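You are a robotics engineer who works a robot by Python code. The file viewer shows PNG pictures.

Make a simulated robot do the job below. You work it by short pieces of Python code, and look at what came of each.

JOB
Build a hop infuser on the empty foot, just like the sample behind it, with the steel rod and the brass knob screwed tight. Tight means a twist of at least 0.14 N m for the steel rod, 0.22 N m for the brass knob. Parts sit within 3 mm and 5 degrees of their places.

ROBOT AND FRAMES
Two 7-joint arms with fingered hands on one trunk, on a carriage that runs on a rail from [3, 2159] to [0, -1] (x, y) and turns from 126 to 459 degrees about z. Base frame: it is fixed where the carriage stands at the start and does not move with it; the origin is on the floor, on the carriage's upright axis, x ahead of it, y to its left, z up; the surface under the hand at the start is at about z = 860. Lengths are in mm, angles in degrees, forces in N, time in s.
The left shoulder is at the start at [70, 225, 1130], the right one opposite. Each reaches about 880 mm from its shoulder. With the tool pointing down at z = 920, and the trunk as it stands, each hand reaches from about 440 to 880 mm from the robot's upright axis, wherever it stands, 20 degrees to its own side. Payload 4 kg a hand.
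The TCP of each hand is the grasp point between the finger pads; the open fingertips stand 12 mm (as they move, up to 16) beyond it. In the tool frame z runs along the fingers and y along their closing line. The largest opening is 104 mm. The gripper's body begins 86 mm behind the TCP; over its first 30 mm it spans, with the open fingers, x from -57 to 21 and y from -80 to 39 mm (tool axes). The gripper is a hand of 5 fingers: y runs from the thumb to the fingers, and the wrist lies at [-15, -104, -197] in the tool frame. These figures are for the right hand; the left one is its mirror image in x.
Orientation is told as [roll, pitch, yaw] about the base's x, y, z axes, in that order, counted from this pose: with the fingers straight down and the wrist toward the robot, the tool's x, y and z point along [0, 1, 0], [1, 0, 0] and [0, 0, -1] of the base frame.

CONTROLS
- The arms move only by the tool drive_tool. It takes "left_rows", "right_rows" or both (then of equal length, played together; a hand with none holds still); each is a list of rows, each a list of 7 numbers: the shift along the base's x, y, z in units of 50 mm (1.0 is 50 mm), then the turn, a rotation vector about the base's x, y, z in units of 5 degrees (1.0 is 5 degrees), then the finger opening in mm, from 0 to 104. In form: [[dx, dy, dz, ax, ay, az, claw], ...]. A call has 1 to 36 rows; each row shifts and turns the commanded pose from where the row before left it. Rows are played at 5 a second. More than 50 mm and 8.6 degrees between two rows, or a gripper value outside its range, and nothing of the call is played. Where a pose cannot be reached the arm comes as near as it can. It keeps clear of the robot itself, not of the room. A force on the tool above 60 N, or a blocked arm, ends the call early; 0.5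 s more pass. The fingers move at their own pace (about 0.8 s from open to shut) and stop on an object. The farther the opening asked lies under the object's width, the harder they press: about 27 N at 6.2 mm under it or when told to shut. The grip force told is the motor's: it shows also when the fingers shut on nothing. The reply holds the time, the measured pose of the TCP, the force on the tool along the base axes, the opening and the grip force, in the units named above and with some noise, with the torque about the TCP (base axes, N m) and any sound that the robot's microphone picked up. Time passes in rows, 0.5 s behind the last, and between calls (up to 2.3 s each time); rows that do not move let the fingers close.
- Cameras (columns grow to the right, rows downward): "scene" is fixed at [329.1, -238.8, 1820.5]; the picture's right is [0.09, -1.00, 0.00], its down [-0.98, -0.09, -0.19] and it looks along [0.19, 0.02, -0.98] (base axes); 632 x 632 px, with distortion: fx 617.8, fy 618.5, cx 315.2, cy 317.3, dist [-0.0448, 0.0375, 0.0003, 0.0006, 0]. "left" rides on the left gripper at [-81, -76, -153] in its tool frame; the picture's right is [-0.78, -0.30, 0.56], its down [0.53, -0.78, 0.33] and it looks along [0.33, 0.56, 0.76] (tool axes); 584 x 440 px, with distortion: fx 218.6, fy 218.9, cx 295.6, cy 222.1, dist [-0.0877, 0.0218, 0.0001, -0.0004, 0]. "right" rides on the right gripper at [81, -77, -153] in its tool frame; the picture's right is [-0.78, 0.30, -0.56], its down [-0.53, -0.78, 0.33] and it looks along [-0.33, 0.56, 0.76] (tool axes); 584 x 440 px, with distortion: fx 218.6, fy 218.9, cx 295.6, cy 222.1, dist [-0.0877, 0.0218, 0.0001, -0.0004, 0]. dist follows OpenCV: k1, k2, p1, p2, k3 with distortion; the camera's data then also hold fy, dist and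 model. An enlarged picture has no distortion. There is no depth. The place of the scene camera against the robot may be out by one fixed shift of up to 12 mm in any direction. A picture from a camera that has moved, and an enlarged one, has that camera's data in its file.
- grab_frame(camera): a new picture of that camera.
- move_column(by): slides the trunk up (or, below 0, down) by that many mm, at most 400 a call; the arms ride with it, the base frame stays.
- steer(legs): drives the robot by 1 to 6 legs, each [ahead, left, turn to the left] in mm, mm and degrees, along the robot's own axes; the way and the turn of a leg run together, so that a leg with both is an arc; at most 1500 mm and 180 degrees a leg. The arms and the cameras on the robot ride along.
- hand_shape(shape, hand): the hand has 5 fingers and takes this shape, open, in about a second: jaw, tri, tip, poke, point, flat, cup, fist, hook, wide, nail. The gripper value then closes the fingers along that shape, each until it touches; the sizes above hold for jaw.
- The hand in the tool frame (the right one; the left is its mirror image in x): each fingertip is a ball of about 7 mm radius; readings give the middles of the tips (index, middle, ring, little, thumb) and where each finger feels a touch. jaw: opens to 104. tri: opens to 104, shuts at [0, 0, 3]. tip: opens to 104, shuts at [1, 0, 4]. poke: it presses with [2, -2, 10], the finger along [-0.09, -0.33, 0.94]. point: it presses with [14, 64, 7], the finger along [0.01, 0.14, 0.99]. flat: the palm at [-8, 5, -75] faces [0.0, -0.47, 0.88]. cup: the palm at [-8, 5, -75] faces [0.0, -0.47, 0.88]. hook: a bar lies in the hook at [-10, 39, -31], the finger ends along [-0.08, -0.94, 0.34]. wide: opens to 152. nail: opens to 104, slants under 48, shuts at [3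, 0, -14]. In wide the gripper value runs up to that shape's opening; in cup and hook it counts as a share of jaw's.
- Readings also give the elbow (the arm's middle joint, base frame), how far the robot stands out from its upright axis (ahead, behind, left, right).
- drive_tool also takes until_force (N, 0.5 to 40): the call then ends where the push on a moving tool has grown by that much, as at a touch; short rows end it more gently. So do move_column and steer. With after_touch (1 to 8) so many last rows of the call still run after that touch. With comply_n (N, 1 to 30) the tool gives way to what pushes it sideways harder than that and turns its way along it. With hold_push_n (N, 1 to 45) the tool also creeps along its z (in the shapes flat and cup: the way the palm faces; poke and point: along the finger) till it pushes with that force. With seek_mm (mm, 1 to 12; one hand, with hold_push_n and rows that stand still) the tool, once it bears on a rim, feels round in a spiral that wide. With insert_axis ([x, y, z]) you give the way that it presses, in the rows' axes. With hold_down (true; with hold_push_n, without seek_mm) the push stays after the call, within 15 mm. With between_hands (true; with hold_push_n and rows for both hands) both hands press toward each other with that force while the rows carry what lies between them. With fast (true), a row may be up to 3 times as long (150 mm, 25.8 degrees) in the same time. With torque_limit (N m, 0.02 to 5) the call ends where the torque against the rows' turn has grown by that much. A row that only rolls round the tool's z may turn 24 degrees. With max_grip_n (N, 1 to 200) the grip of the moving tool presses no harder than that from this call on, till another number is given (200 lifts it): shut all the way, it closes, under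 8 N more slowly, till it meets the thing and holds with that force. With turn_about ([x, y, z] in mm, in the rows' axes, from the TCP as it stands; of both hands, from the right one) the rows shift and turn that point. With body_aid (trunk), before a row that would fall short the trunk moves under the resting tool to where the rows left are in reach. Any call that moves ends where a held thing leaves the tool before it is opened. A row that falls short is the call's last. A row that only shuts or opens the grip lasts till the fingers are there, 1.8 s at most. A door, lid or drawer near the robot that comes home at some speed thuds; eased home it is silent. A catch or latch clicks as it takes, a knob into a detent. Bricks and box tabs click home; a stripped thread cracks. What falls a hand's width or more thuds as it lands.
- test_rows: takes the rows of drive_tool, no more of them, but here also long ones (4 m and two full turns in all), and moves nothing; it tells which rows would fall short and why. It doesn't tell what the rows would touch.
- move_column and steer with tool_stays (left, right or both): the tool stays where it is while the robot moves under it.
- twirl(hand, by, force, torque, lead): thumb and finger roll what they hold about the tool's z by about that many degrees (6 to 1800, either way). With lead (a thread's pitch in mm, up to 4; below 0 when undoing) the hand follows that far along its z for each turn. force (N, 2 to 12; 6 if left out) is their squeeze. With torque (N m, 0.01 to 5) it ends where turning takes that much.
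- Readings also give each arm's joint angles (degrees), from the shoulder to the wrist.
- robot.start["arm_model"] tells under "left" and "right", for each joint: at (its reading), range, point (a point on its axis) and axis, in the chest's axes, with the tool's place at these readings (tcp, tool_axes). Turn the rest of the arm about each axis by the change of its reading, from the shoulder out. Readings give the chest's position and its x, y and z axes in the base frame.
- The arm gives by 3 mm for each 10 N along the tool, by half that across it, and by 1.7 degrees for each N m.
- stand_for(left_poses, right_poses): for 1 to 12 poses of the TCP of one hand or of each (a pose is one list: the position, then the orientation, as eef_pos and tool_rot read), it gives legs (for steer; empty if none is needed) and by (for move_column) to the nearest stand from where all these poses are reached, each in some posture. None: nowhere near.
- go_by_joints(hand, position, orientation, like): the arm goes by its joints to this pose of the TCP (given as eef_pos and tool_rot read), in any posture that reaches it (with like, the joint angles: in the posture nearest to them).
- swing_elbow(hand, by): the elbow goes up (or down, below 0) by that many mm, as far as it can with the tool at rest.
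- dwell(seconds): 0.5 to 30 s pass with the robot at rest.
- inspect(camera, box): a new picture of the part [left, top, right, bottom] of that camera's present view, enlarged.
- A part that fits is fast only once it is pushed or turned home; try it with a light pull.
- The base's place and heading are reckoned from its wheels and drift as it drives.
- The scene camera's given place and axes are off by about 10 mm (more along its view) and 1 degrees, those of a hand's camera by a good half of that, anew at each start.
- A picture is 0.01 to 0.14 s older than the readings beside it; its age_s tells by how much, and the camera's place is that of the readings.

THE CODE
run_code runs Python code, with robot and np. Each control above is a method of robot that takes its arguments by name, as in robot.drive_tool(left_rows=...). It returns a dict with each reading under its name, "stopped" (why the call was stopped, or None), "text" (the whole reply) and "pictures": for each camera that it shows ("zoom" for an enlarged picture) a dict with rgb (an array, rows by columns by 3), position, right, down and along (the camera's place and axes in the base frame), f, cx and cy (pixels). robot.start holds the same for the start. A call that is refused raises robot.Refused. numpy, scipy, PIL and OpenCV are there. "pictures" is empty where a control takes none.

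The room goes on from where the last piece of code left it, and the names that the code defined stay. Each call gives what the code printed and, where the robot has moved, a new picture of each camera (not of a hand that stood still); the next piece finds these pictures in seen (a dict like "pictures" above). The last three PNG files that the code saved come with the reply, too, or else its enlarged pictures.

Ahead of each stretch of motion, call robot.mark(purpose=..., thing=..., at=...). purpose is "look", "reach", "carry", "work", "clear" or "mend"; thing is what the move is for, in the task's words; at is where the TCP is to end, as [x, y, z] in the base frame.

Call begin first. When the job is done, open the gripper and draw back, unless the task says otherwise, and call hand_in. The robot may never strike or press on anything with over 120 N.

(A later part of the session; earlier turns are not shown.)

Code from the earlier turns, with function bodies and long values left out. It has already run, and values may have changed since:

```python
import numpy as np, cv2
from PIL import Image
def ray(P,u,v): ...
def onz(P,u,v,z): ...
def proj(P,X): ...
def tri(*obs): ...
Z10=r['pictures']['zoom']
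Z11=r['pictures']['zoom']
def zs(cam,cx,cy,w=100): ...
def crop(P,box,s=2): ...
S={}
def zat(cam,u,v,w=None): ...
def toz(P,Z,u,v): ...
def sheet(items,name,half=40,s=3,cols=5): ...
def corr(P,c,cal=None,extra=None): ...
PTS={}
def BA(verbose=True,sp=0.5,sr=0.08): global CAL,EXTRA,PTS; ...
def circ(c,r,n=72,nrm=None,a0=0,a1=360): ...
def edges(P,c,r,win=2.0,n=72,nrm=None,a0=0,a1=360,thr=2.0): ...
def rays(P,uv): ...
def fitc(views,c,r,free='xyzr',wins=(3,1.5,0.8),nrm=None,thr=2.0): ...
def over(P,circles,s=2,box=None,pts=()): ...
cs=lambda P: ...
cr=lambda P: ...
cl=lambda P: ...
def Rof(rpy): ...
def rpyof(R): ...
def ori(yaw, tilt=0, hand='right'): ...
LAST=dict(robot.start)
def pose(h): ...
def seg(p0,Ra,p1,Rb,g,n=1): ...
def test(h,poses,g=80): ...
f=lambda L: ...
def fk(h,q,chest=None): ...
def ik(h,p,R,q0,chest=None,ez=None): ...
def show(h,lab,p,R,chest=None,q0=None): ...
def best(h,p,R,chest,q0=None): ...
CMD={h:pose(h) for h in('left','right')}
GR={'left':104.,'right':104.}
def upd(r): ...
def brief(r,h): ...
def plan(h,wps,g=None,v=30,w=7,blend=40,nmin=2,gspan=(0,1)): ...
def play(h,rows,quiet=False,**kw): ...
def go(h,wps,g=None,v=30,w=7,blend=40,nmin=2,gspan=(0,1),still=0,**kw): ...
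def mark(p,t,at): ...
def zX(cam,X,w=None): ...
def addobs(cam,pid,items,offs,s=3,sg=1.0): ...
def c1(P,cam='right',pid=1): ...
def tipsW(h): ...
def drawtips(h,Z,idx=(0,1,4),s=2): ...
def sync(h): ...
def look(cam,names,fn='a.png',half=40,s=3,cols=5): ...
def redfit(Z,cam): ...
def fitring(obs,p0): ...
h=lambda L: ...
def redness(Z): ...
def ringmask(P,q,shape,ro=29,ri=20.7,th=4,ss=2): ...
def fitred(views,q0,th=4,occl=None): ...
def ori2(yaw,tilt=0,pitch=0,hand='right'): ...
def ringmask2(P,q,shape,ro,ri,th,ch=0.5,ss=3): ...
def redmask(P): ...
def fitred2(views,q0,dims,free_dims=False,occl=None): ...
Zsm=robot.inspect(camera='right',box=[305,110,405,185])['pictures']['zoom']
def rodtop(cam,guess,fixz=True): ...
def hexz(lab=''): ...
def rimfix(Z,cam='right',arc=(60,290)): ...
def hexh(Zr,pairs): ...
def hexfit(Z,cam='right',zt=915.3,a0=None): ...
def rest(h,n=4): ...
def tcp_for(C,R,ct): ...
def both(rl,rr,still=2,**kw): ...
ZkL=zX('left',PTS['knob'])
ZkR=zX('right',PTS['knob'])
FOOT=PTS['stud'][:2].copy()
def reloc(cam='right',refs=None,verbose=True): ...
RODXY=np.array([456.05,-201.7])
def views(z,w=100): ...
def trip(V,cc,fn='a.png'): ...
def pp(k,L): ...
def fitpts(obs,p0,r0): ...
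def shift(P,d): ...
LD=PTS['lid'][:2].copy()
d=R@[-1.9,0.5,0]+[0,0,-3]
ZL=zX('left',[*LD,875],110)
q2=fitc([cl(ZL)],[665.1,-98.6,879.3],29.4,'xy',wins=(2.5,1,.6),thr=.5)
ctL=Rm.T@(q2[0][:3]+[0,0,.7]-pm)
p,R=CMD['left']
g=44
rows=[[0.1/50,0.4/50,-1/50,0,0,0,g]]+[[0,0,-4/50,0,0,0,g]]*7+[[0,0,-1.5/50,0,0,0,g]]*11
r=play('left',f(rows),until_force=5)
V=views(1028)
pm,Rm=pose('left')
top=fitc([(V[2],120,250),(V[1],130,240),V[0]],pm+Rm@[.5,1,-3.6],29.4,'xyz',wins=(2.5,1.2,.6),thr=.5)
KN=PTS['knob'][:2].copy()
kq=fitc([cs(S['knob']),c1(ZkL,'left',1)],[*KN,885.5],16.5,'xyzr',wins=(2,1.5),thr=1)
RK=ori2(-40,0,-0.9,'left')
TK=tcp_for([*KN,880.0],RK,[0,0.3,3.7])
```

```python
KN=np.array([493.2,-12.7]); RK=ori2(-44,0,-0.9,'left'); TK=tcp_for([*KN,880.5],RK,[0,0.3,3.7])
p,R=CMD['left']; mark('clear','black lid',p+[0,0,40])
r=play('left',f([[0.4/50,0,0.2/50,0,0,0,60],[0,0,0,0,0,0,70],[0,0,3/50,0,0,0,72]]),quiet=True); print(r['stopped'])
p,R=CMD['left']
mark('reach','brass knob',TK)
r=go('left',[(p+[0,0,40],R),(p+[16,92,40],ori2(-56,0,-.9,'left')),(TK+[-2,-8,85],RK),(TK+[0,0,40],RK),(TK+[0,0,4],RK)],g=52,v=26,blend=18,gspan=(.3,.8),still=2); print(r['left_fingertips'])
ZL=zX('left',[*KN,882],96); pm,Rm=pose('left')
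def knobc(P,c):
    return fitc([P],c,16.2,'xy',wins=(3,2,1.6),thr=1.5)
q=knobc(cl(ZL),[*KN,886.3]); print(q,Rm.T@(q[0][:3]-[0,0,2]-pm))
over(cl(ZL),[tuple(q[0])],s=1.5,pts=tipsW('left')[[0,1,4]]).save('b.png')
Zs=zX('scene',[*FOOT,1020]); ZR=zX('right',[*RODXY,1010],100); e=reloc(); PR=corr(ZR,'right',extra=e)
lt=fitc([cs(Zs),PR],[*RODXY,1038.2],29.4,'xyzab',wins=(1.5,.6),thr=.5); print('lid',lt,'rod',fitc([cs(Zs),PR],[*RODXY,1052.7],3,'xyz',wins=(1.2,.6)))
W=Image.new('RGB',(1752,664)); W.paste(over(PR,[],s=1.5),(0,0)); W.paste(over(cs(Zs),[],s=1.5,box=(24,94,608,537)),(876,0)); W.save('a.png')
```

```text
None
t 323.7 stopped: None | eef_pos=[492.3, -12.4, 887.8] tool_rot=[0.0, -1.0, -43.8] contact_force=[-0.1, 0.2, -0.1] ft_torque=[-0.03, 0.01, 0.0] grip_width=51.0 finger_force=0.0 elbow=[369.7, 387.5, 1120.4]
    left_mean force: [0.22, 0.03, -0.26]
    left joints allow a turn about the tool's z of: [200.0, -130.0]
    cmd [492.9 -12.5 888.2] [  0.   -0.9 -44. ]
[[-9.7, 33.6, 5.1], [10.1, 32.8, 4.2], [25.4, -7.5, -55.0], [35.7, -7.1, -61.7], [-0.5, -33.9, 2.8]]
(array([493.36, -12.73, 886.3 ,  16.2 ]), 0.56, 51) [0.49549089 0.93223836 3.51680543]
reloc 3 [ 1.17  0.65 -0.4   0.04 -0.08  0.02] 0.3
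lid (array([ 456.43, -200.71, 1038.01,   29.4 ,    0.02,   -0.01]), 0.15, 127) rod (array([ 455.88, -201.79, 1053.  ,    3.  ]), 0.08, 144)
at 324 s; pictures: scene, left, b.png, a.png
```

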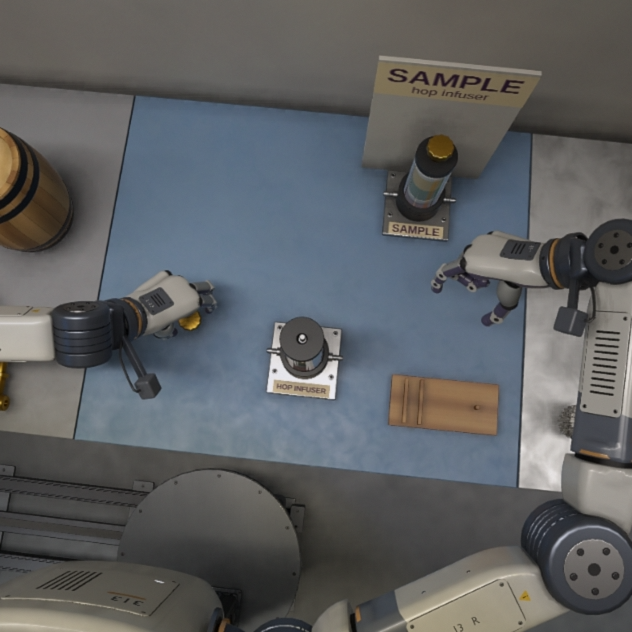

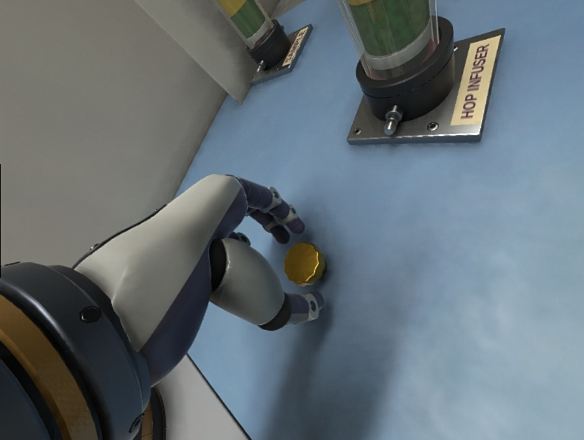

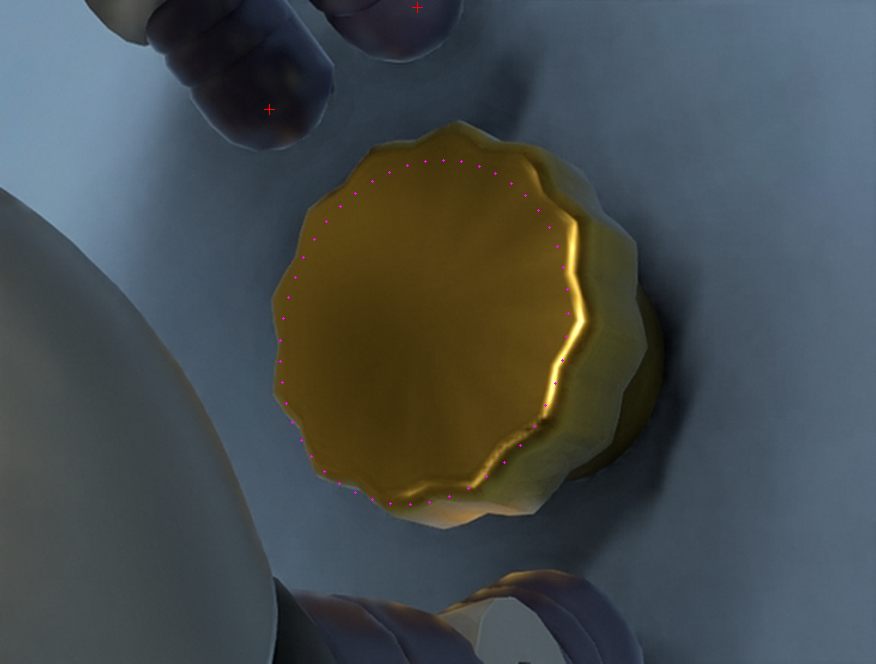

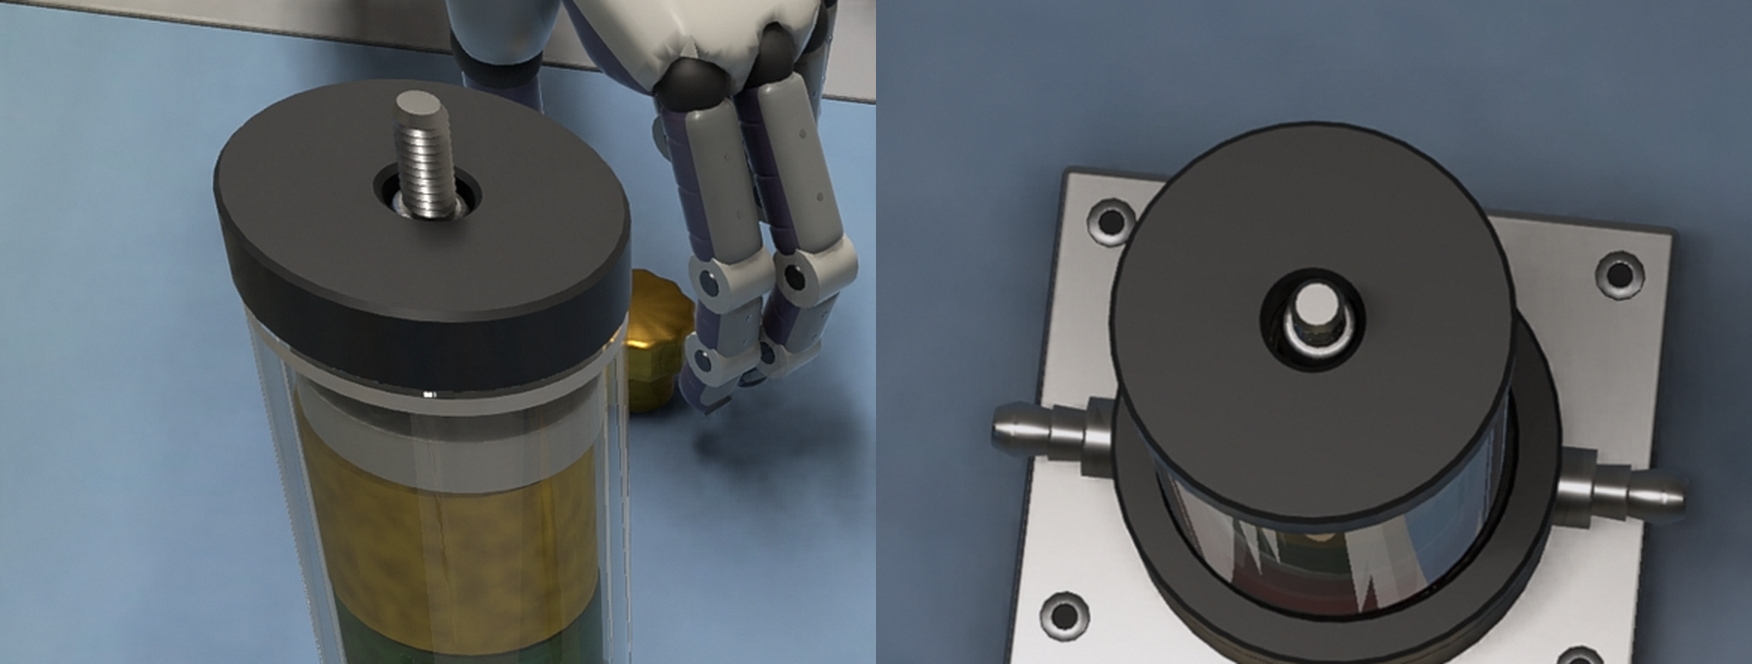

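```python
print(CMD, GR)
print(tipsW('left'))
```

```text
{'left': (array([492.94241876, -12.45125669, 888.19483134]), array([[ 0.69465837,  0.71925106,  0.0112989 ],
       [ 0.7193398 , -0.69457267, -0.01091122],
       [ 0.        ,  0.01570732, -0.99987663]])), 'right': (array([ 525., -410., 1040.]), array([[-0.81777268,  0.47558871, -0.32413457],
       [ 0.43696532,  0.87958292,  0.1881361 ],
       [ 0.37457864,  0.012217  , -0.92711466]]))} {'left': 52.0, 'right': 64.0}
[[509.89790322 -42.71514863 883.28717761]
 [523.01368102 -27.8597943  884.17307861]
 [503.77525446  11.78736899 942.66073019]
 [511.10859303  19.02561732 949.36669071]
 [467.52525329  10.66537707 884.40878988]]
at 324 s; pictures: none, as the robot has not moved
```

```python
ZL=zX('left',[*KN,880],150); Zs=zX('scene',[*KN,880])
cc=[(KN[0],KN[1],886.5,17),(KN[0],KN[1],874,17),(KN[0],KN[1],860,10.5)]
W=Image.new('RGB',(1300,660)); W.paste(over(cl(ZL),cc,s=1.1,pts=list(tipsW('left'))),(0,0)); W.paste(over(cs(Zs),cc,s=1,pts=list(tipsW('left'))),(660,0)); W.save('a.png')
P=robot.grab_frame(camera='scene')['pictures']['scene']; Image.fromarray(P['rgb']).save('b.png')
print(LAST['left_fingertips'])
```

```text
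[[-9.7, 33.6, 5.1], [10.1, 32.8, 4.2], [25.4, -7.5, -55.0], [35.7, -7.1, -61.7], [-0.5, -33.9, 2.8]]
at 324 s; pictures: a.png, b.png
```

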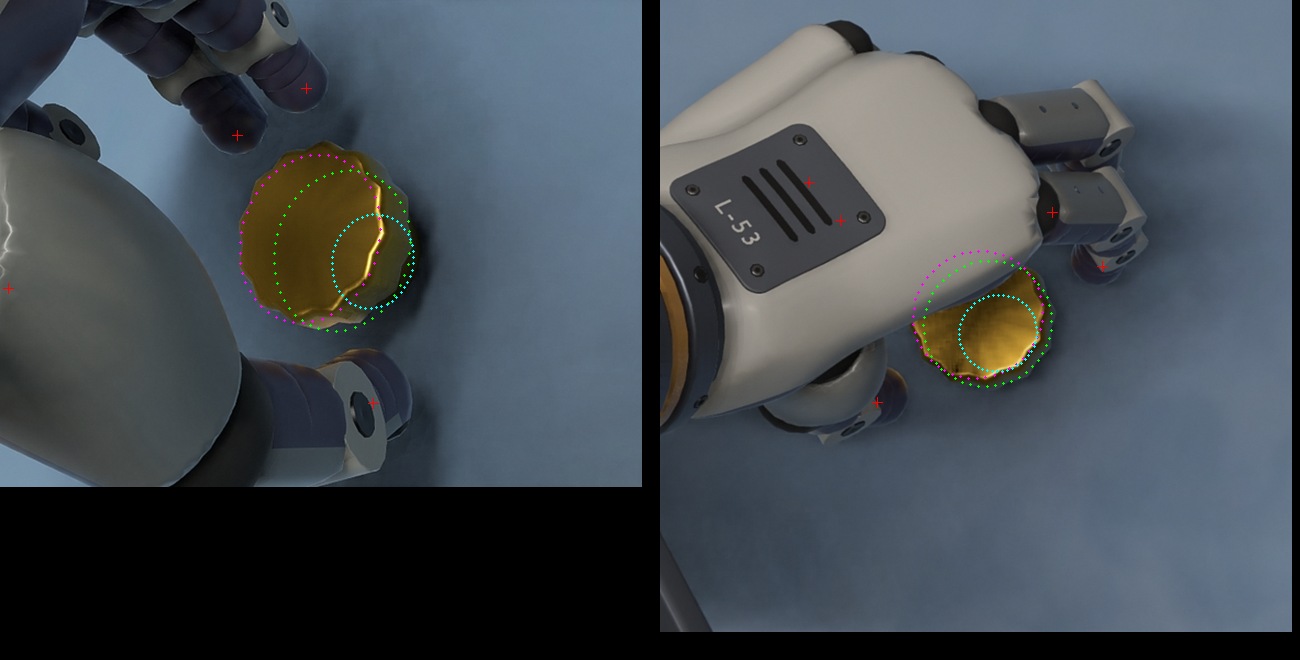

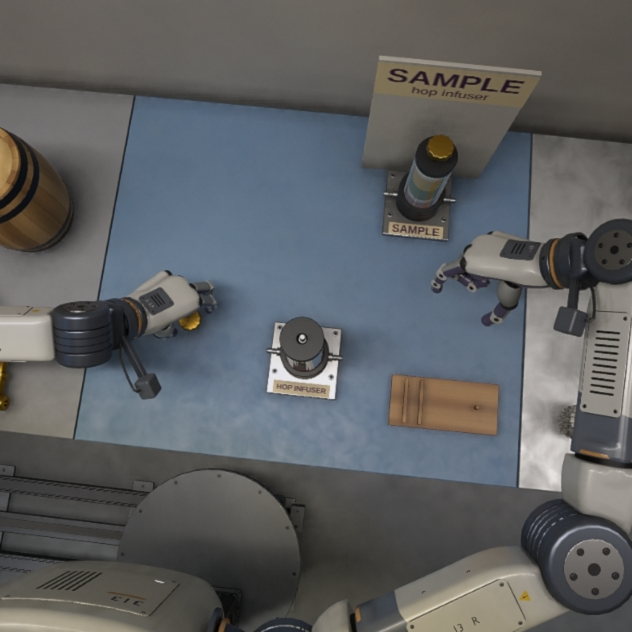

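```python
R=CMD['left'][1]; p=np.array([493.1,-12.5,884.4])
mark('reach','brass knob',p)
rows=plan('left',[(p,R)],g=42,v=4)
rows+=[[0]*6+[20],[0]*6+[20],[0]*6+[20]]
r=play('left',f(rows),max_grip_n=15)
print(r['text'][-1500:]); print(tipsW('left').round(1))
```

```text
t 326.1 stopped: None | eef_pos=[494.5, -14.0, 884.7] tool_rot=[-0.2, -1.1, -43.8] contact_force=[1.0, -0.5, -1.0] ft_torque=[-0.01, -0.01, -0.01] grip_width=28.4 finger_force=15.1 elbow=[373.9, 387.2, 1116.3]
    left_mean force: [-0.05, -0.13, 0.5]
    left_touch: [[-6.4, 16.8, 3.9], [6.6, 17.4, 4.5], -, -, [-0.3, -17.3, 3.0]]
    left joints allow a turn about the tool's z of: [200.0, -130.0]
    cmd [493.1 -12.5 884.4] [  0.   -0.9 -44. ]
time: 326.1
left_eef_pos: [494.5, -14.0, 884.7]
left_tool_rot: [-0.2, -1.1, -43.8]
left_contact_force: [1.0, -0.5, -1.0]
left_mean force: [-0.05, -0.13, 0.5]
left_ft_torque: [-0.01, -0.01, -0.01]
left_grip_width: 28.4
left_finger_force: 15.1
left_shape: tri
left_fingertips: [[-8.8, 21.0, 3.8], [9.0, 21.4, 4.2], [24.4, -7.9, -60.6], [35.1, -8.7, -66.3], [0.0, -22.4, 2.9]]
left_touch: [[-6.4, 16.8, 3.9], [6.6, 17.4, 4.5], -, -, [-0.3, -17.3, 3.0]]
left_joint angles: [88.7, 31.5, -97.2, 114.7, 57.3, -55.7, 50.1]
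left_elbow: [373.9, 387.2, 1116.3]
right_eef_pos: [526.7, -409.6, 1038.7]
right_tool_rot: [21.9, -0.7, 61.6]
right_contact_force: [0.1, 0.1, 1.6]
right_mean force: [-0.11, -0.04, 0.01]
right_ft_torque: [0.0, 0.0, -0.02]
right_grip_width: 63.5
right_finger_force: 0.1
right_shape: tip
right_fingertips: [[0.1, 39.0, 4.5], [-8.7, -3.1, -48.5], [-24.8, -7.2, -54.9], [-35.9, -7.4, -61.6], [-0.3, -40.0, 3.0]]
right_joint angles: [102.1, 63.1, -93.0, 62.1, 134.3, -96.1, -49.3]
right_elbow: [237.2, -519.5, 1164.3]
left joints allow a turn about the tool's z of: [200.0, -130.0]
trunk travel left (down, up): [-622.0, 318.0]
robot x, y, heading: [-5.5, -0.6, -0.0]
stands out: [616.0, 228.0, 2380.0, 599.0]
chest position: [-0.2, 0.1, 1127.0]
chest axes: [[1.0, 0.0, 0.0], [0.0, 1.0, 0.0], [0.0, 0.0, 1.0]]
[[503.6 -34.9 881.3]
 [516.2 -22.4 880.9]
 [505.   10.  945.1]
 [511.8  18.4 950.7]
 [478.4   1.5 881.4]]
at 326 s; pictures: scene, left
```

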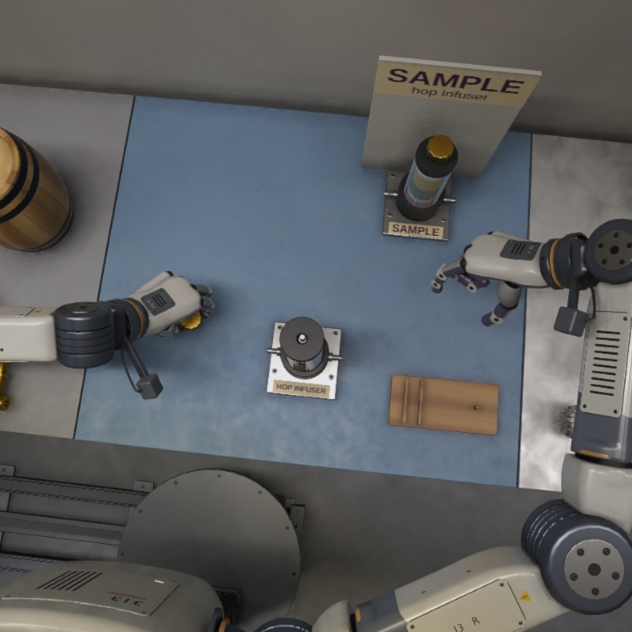

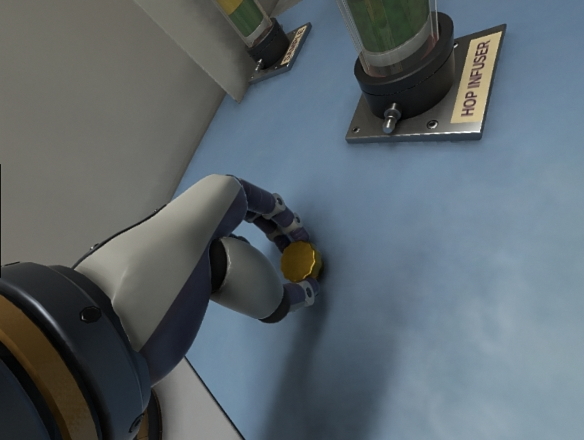

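```python
ZK0=zX('left',[*KN,880],100)
print(fitc([cl(ZK0)],[KN[0],KN[1],886.5],17.3,free='xy'))
Rk=lambda y:ori2(y,0,-0.9,'left')
CT=np.array([0,0.5,24.5])
pH=tcp_for([*RODXY,1058.5],Rk(10),CT); print(pH)
wps=[([493,-13,930],Rk(-44)),([485,-50,1060],Rk(-30)),([468,-140,1102],Rk(-5)),([pH[0],pH[1],1098],Rk(10)),(pH,Rk(10))]
rows=plan('left',wps,v=26,w=6,blend=30)
print(len(rows)); t=robot.test_rows(left_rows=f(rows)); print(t['text'][:900])
P=np.cumsum(np.array(rows)[:,:3]*50,0)+CMD['left'][0]; print(P.round(0))
Image.fromarray(ZK0['rgb']).save('a.png')
```

```text
(array([494.13, -15.48, 886.5 ,  17.3 ]), 0.34, 60)
[ 455.17867402 -201.85363828 1082.98912384]
17
every row is in reach
left fingertips at the last pose, as now bent (base frame): [[477.0, -207.0, 1079.0], [474.0, -189.0, 1079.0], [442.0, -180.0, 1144.0], [440.0, -169.0, 1150.0], [433.0, -206.0, 1080.0]]
[[ 493.  -13.  891.]
 [ 493.  -13.  909.]
 [ 493.  -15.  934.]
 [ 491.  -21.  958.]
 [ 490.  -28.  982.]
 [ 488.  -35. 1006.]
 [ 487.  -41. 1030.]
 [ 485.  -49. 1052.]
 [ 482.  -65. 1067.]
 [ 478.  -86. 1077.]
 [ 474. -106. 1086.]
 [ 470. -127. 1096.]
 [ 466. -149. 1101.]
 [ 461. -172. 1100.]
 [ 457. -194. 1096.]
 [ 455. -201. 1088.]
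 [ 455. -202. 1083.]]
at 326 s; pictures: scene, a.png
```

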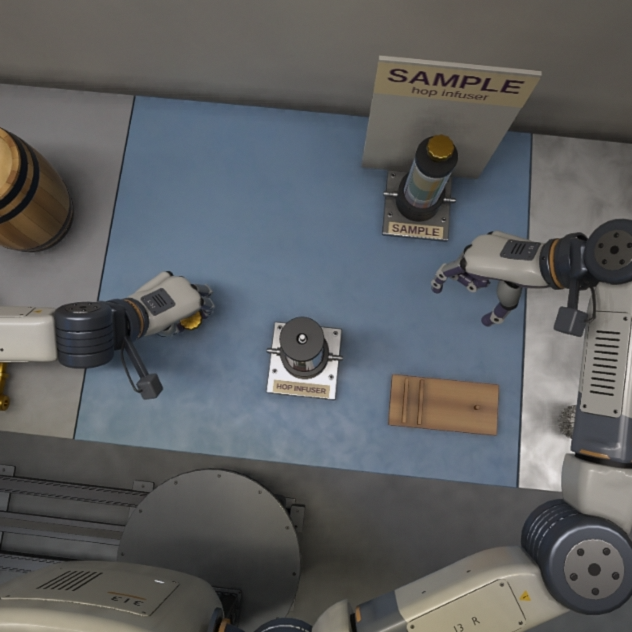

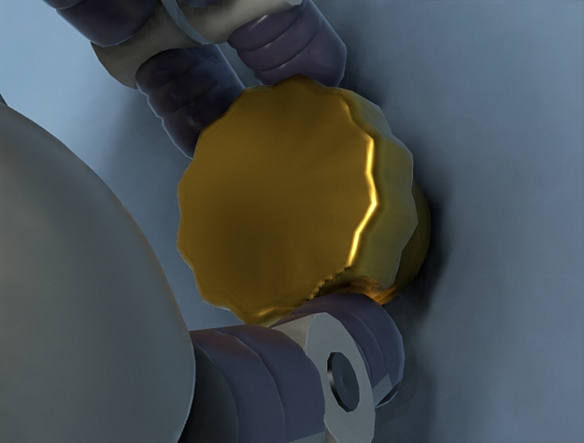

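```python
mark('carry','brass knob',pH)
r=play('left',f(rows))
print(r['left_touch'],r['left_fingertips'])
V=views(1065)
kc=CMD['left'][0]+CMD['left'][1]@CT
cc=[(*RODXY,1052.9,4),(*RODXY,1038.1,30),(kc[0],kc[1],kc[2],10.5),(kc[0],kc[1],kc[2]+14,17.3),(kc[0],kc[1],kc[2]+26.5,17.3)]
trip(V,cc)
ZK1=V[0]
Image.fromarray(V[1]['rgb']).resize((1168,886),Image.LANCZOS).save('b.png')
```

```text
t 329.8 stopped: None | eef_pos=[455.5, -201.0, 1083.1] tool_rot=[0.2, -1.1, 10.0] contact_force=[0.3, 0.9, -0.6] ft_torque=[-0.03, 0.02, 0.0] grip_width=28.4 finger_force=14.8 elbow=[352.1, 113.9, 1284.1]
    left_touch: [[-6.9, 17.4, 4.1], [7.0, 16.5, 3.8], -, -, [-0.2, -17.4, 3.5]]
    left joints allow a turn about the tool's z of: [160.0, 0.0]
    cmd [ 455.2 -201.9 1083. ] [ 0.  -0.9 10. ]
[[-6.9, 17.4, 4.1], [7.0, 16.5, 3.8], None, None, [-0.2, -17.4, 3.5]] [[-8.8, 21.0, 3.8], [8.8, 19.9, 3.3], [24.3, -4.7, -65.6], [37.3, -5.8, -70.8], [-0.9, -21.9, 2.4]]
reloc 2 [ 1.21  0.55 -0.37  0.03 -0.07  0.02] 0.2
at 330 s; pictures: scene, left, a.png, b.png
```

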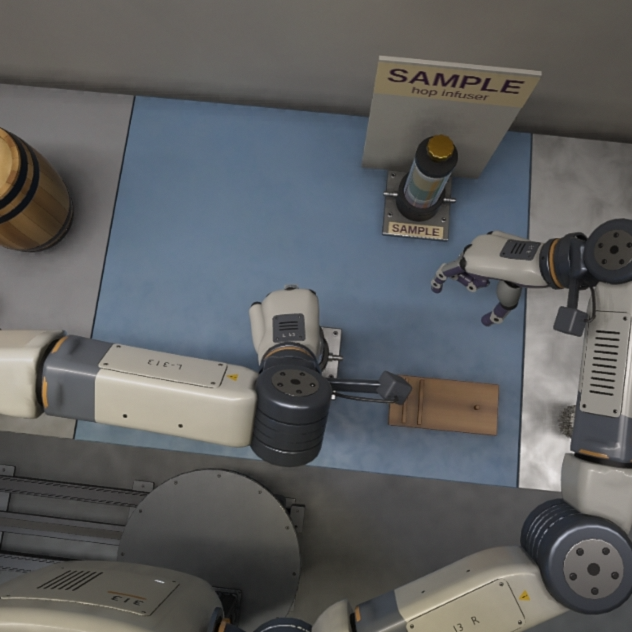

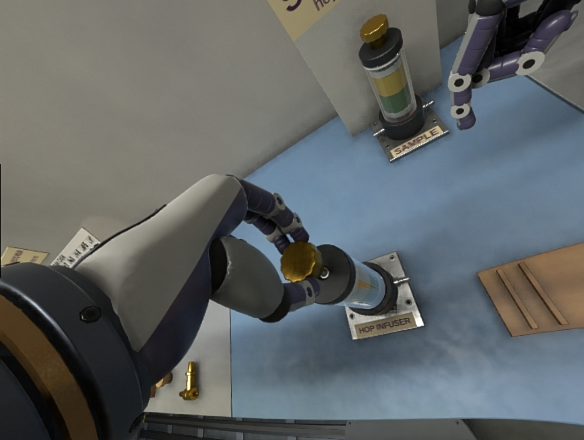

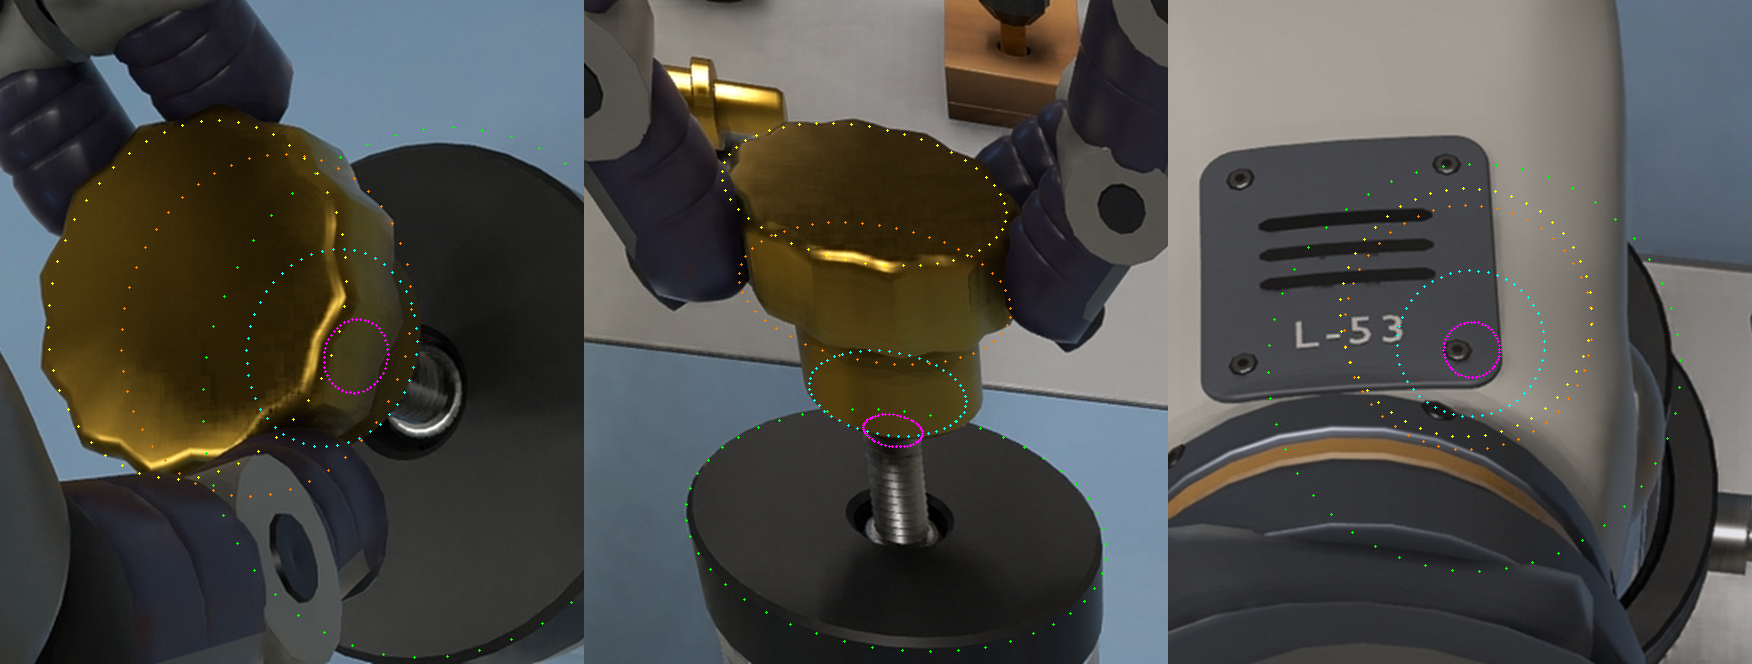

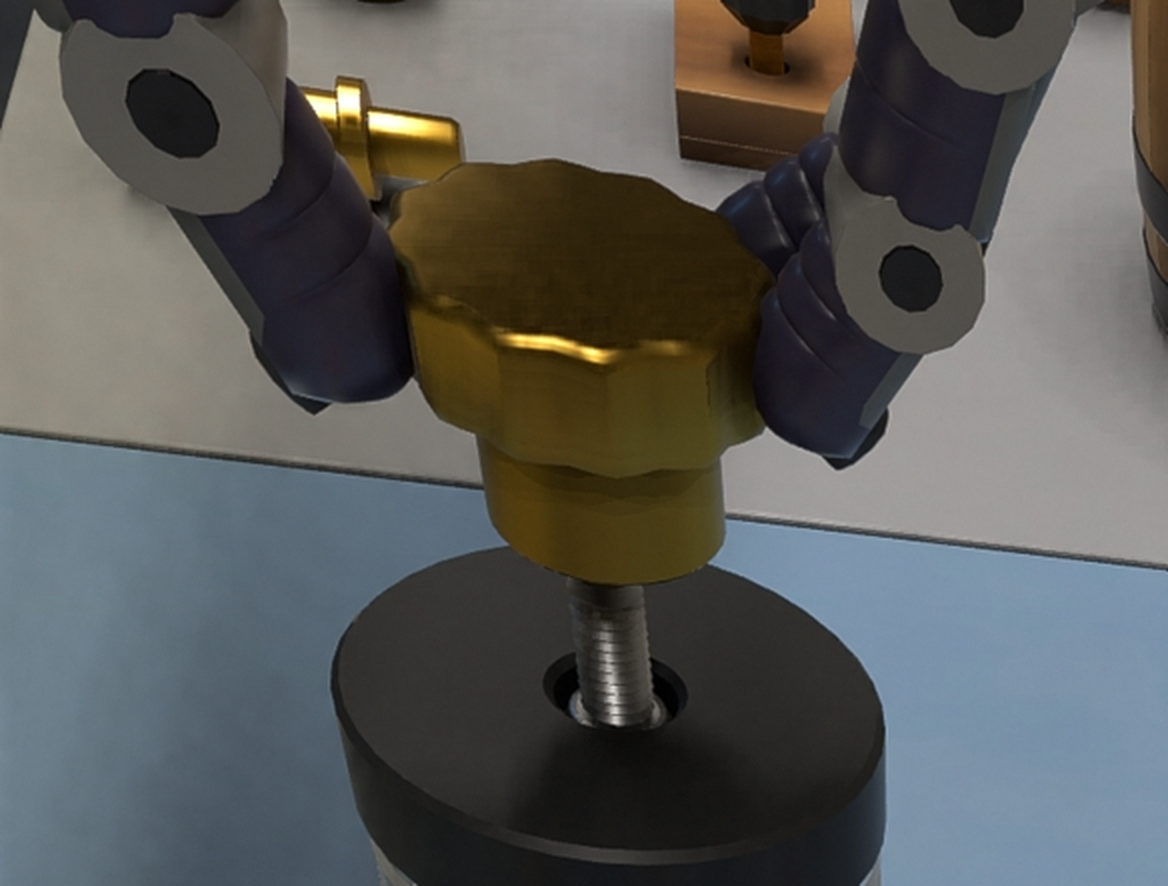

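```python
ZL=zX('left',[*RODXY,1060],130); PL=cl(ZL); pT=pose('left')[0]; print(pT)
zt=pT[2]+2.0
a=fitc([PL],[456,-201.7,zt],17.3,free='xy'); print('knob top',a)
b=fitc([PL],[455,-202,1038.1],29.3,free='xy'); print('lid',b)
b2=fitc([PL],[455,-202,1038.1],29.3,free='xyr'); print('lid',b2)
c=fitc([PL],[455,-202,1038.8],7,free='xyr',wins=(1.5,1,0.6)); print('lid hole',c)
PR=V[1]
d=fitc([PR],[456,-201.7,1038.1],29.5,free='xyr',wins=(1.5,1,0.6)); print('R lid',d)
e=fitc([PR],[456,-201.7,1085],17.3,free='xy',wins=(1.5,1,0.6)); print('R top',e)
e2=fitc([PR],[456,-201.7,1058.5],12,free='xyr',wins=(1.5,1,0.6)); print('R neck',e2)
over(PL,[a[0],b[0],c[0]],s=2).save('a.png'); over(PR,[d[0],e[0],e2[0]],s=2).save('b.png')
print(PL['position'],PR['position'])
```

```text
[ 455.5 -201.  1083.1]
knob top (array([ 457.59, -201.07, 1085.1 ,   17.3 ]), 0.3, 63)
lid (array([ 454.11, -202.18, 1038.1 ,   29.3 ]), 0.4, 34)
lid (array([ 454.22, -202.12, 1038.1 ,   29.47]), 0.37, 30)
lid hole (array([ 455.61, -202.07, 1038.8 ,    5.74]), 0.19, 55)
R lid (array([ 455.7 , -201.23, 1038.1 ,   29.73]), 0.11, 58)
R top (array([ 457.11, -200.65, 1085.  ,   17.3 ]), 0.27, 55)
R neck (array([ 456.74, -200.31, 1058.5 ,   12.08]), 0.11, 47)
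[ 392.57643033 -291.76508143 1232.4207857 ] [ 474.29115244 -469.0972509  1214.8804042 ]
at 330 s; pictures: a.png, b.png
```

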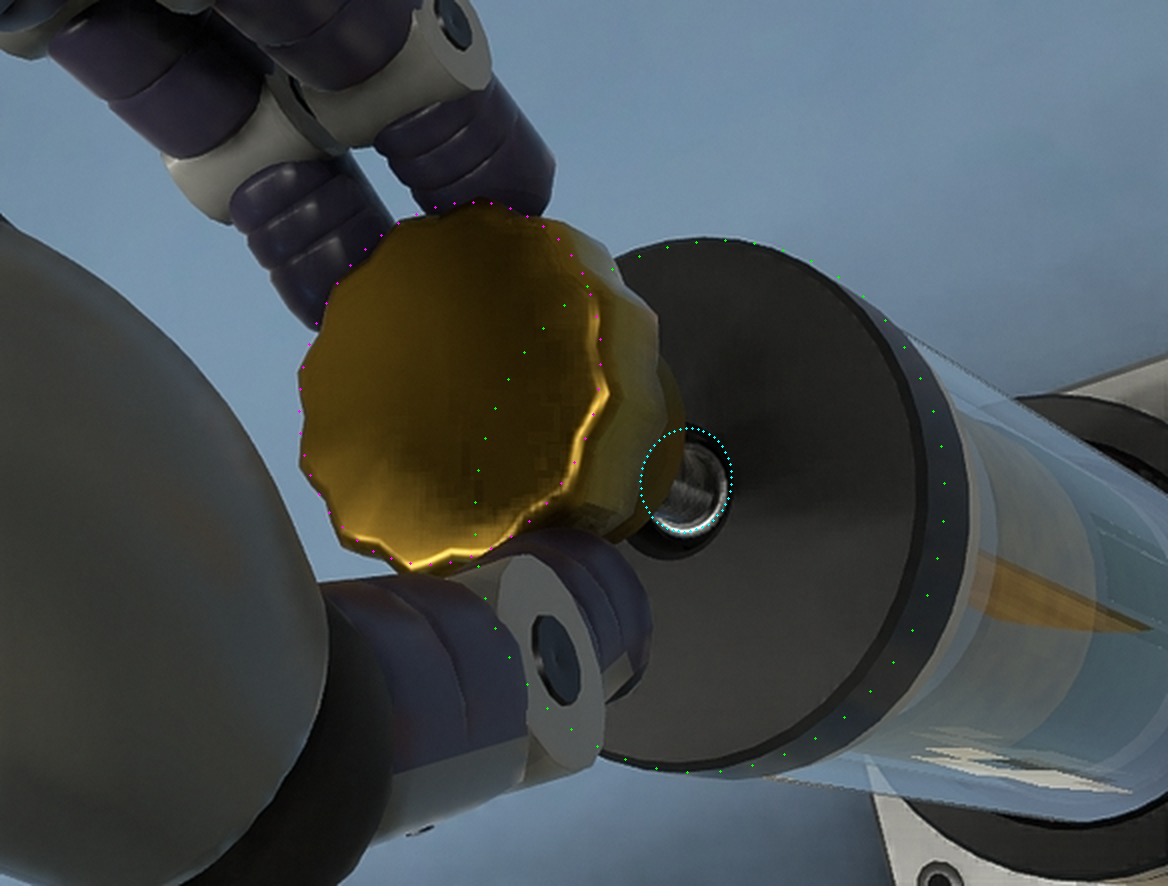

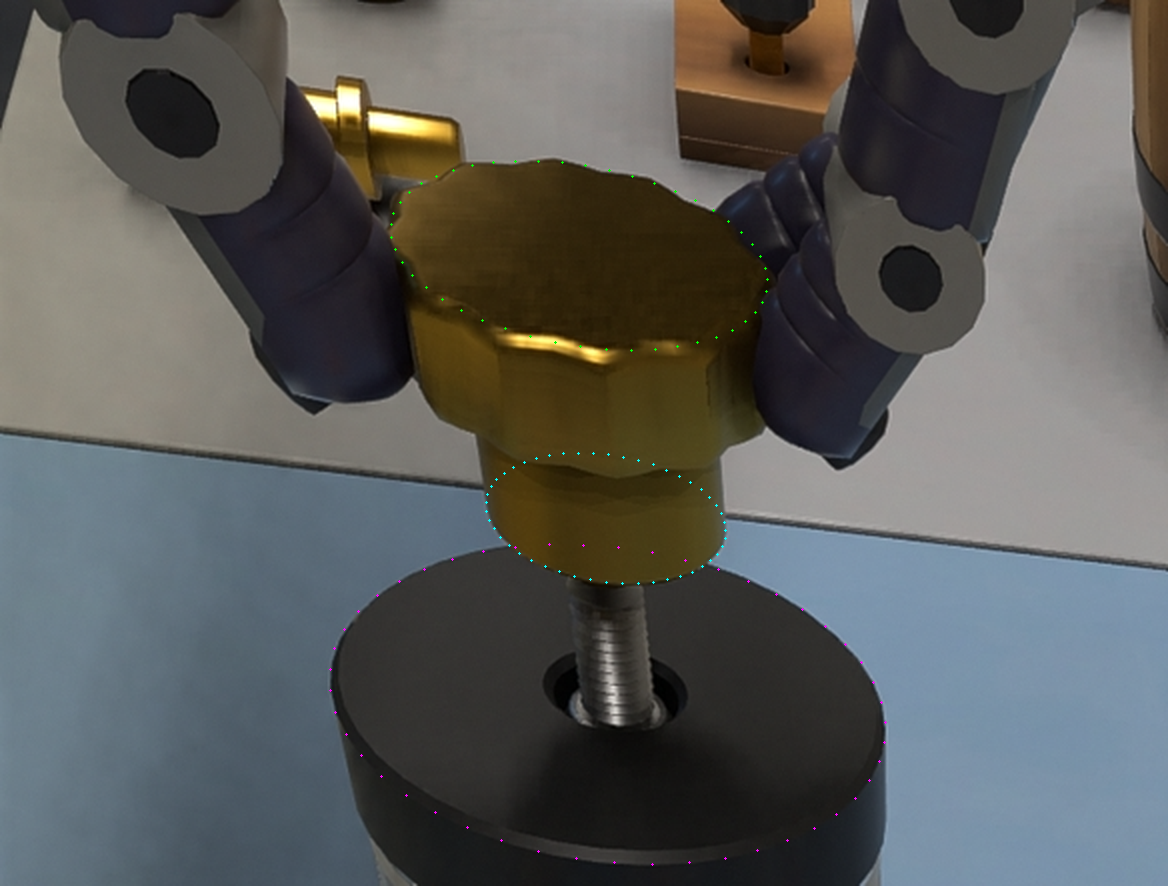

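```python
for z0 in (1036.5,1038.1,1039.5):
    b=fitc([(PL,-20,175)],[454.5,-202.3,z0],29.73,free='xy',wins=(2,1.2,0.7),thr=1.0); b1=fitc([(PL,-60,160),(PL,150,330)],[454.5,-202.3,z0],29.73,free='xy',wins=(2,1.2,0.7),thr=1.0); print(z0,b,b1)
# look at the hole and rod
Zh=zX('left',[455.5,-202,1040],74); Ph=cl(Zh)
im=Image.fromarray(np.clip((Ph['rgb']/255.)**0.6*255,0,255).astype(np.uint8)); Q=dict(Ph); Q['rgb']=np.array(im)
over(Q,[(454.5,-202.3,1038.8,7),(454.5,-202.3,1038.1,29.73),(457,-201,1058.5,12.08)],s=2).save('a.png')
Q=dict(PL); Q['rgb']=np.clip((PL['rgb']/255.)**0.6*255,0,255).astype(np.uint8)
over(Q,[(454.5,-202.3,1038.8,7),(454.5,-202.3,1038.1,29.73),(457,-201,1058.5,12.08),(457.4,-201,1085.1,17.3)],s=2).save('b.png')
print(fitc([PR],[456,-201.7,1038.8],7,free='xyr',wins=(1.,0.7,0.5),thr=1))
print(pose('left'),Ph['position'],PL['position'])
```

```text
1036.5 (array([ 455.14, -203.01, 1036.5 ,   29.73]), 0.21, 44) (array([ 453.11, -203.65, 1036.5 ,   29.73]), 0.29, 96)
1038.1 (array([ 454.42, -202.13, 1038.1 ,   29.73]), 0.3, 48) (array([ 454.98, -200.12, 1038.1 ,   29.73]), 0.07, 121)
1039.5 (array([ 453.82, -203.07, 1039.5 ,   29.73]), 0.26, 48) (array([ 454.63, -200.51, 1039.5 ,   29.73]), 0.14, 117)
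(array([ 456.39, -201.35, 1038.8 ,    7.05]), 0.17, 50)
(array([ 455.5, -201. , 1083.1]), array([[-0.17371311,  0.98462626,  0.01829953],
       [ 0.98479012,  0.17361618,  0.0067712 ],
       [ 0.00349001,  0.01919744, -0.99980962]])) [ 392.57643033 -291.76508143 1232.4207857 ] [ 392.57643033 -291.76508143 1232.4207857 ]
at 330 s; pictures: a.png, b.png
```

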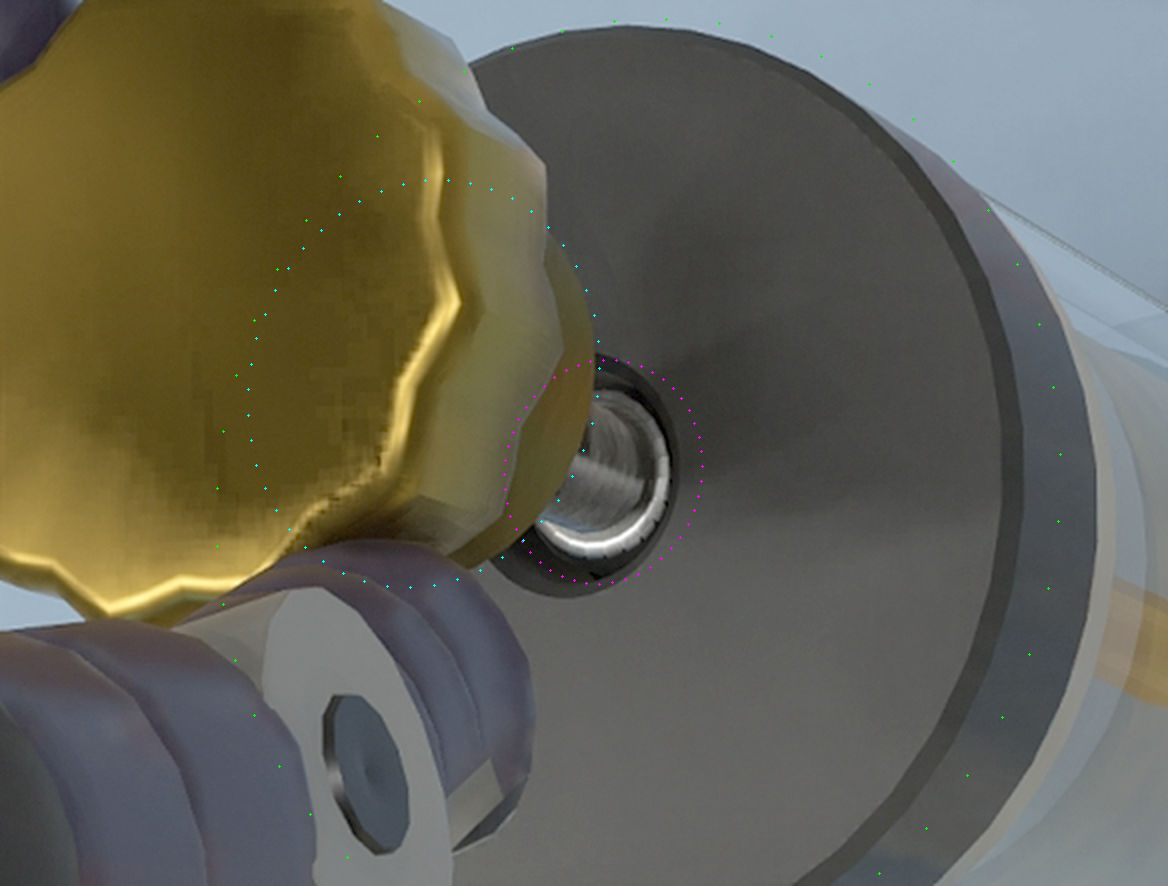

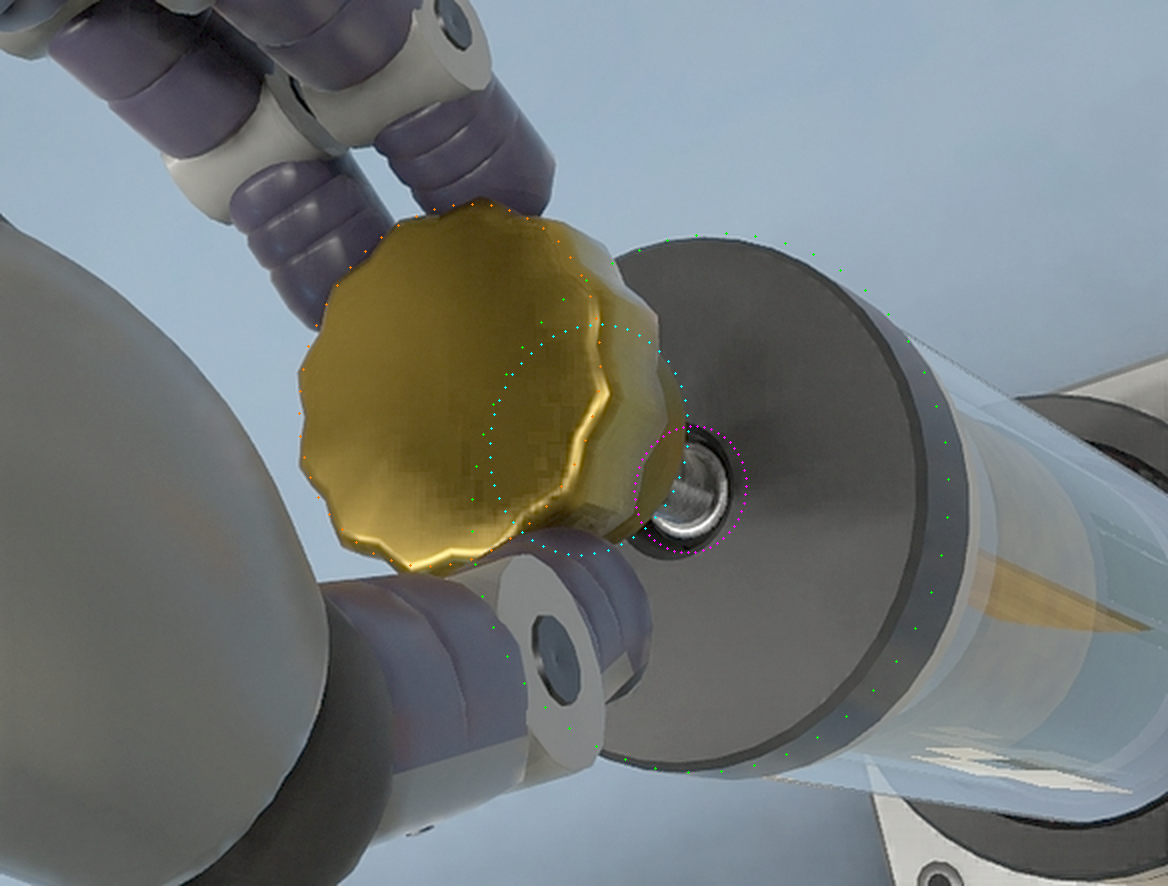

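```python
A=[(PL,-60,160),(PL,150,330)]
b=fitc([PL],[455,-200.1,1038.1],29.73,free='xyz',wins=(0.7,0.5),thr=1.0); print(b)
b=fitc([PL],[455,-200.1,1038.1],29.73,free='xy',wins=(0.7,0.5),thr=1.0); print(b)
hL=fitc([Ph],[455,-200.1,1038.8],7.05,free='xy',wins=(0.9,0.6,0.4),thr=1.0); print('hole',hL)
sh=np.r_[d[0][:2]-b[0][:2],0]; PL2=dict(PL); PL2['position']=PL['position']+sh; Ph2=dict(Ph); Ph2['position']=Ph['position']+sh
t=fitc([PL2,PR],[457.2,-203.5,1086.8],17.3,free='xyzr',wins=(1.5,1,0.7),thr=1.0); print('top',t)
n=fitc([Ph2,PR],[456.9,-203,1060],12.05,free='xyz',wins=(1,0.7,0.5),thr=1.0); print('neck',n)
g=lambda P:dict(P,rgb=np.clip((P['rgb']/255.)**0.6*255,0,255).astype(np.uint8))
cc=[t[0],n[0],d[0],(455.7,-201.23,1038.8,7.05),(*RODXY,1052.9,3.9),(*RODXY,1038.8,3.9)]
over(g(Ph2),cc,s=2).save('a.png'); over(g(PR),cc,s=2).save('b.png'); over(g(PL2),cc,s=2).save('c.png')
```

```text
(array([ 455.1 , -199.95, 1037.61,   29.73]), 0.06, 61)
(array([ 454.98, -200.13, 1038.1 ,   29.73]), 0.07, 60)
hole (array([ 454.3 , -199.8 , 1038.8 ,    7.05]), 0.09, 55)
top (array([ 457.53, -203.01, 1086.25,   17.17]), 0.29, 117)
neck (array([ 457.05, -202.56, 1059.96,   12.05]), 0.2, 104)
at 330 s; pictures: a.png, b.png, c.png
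```

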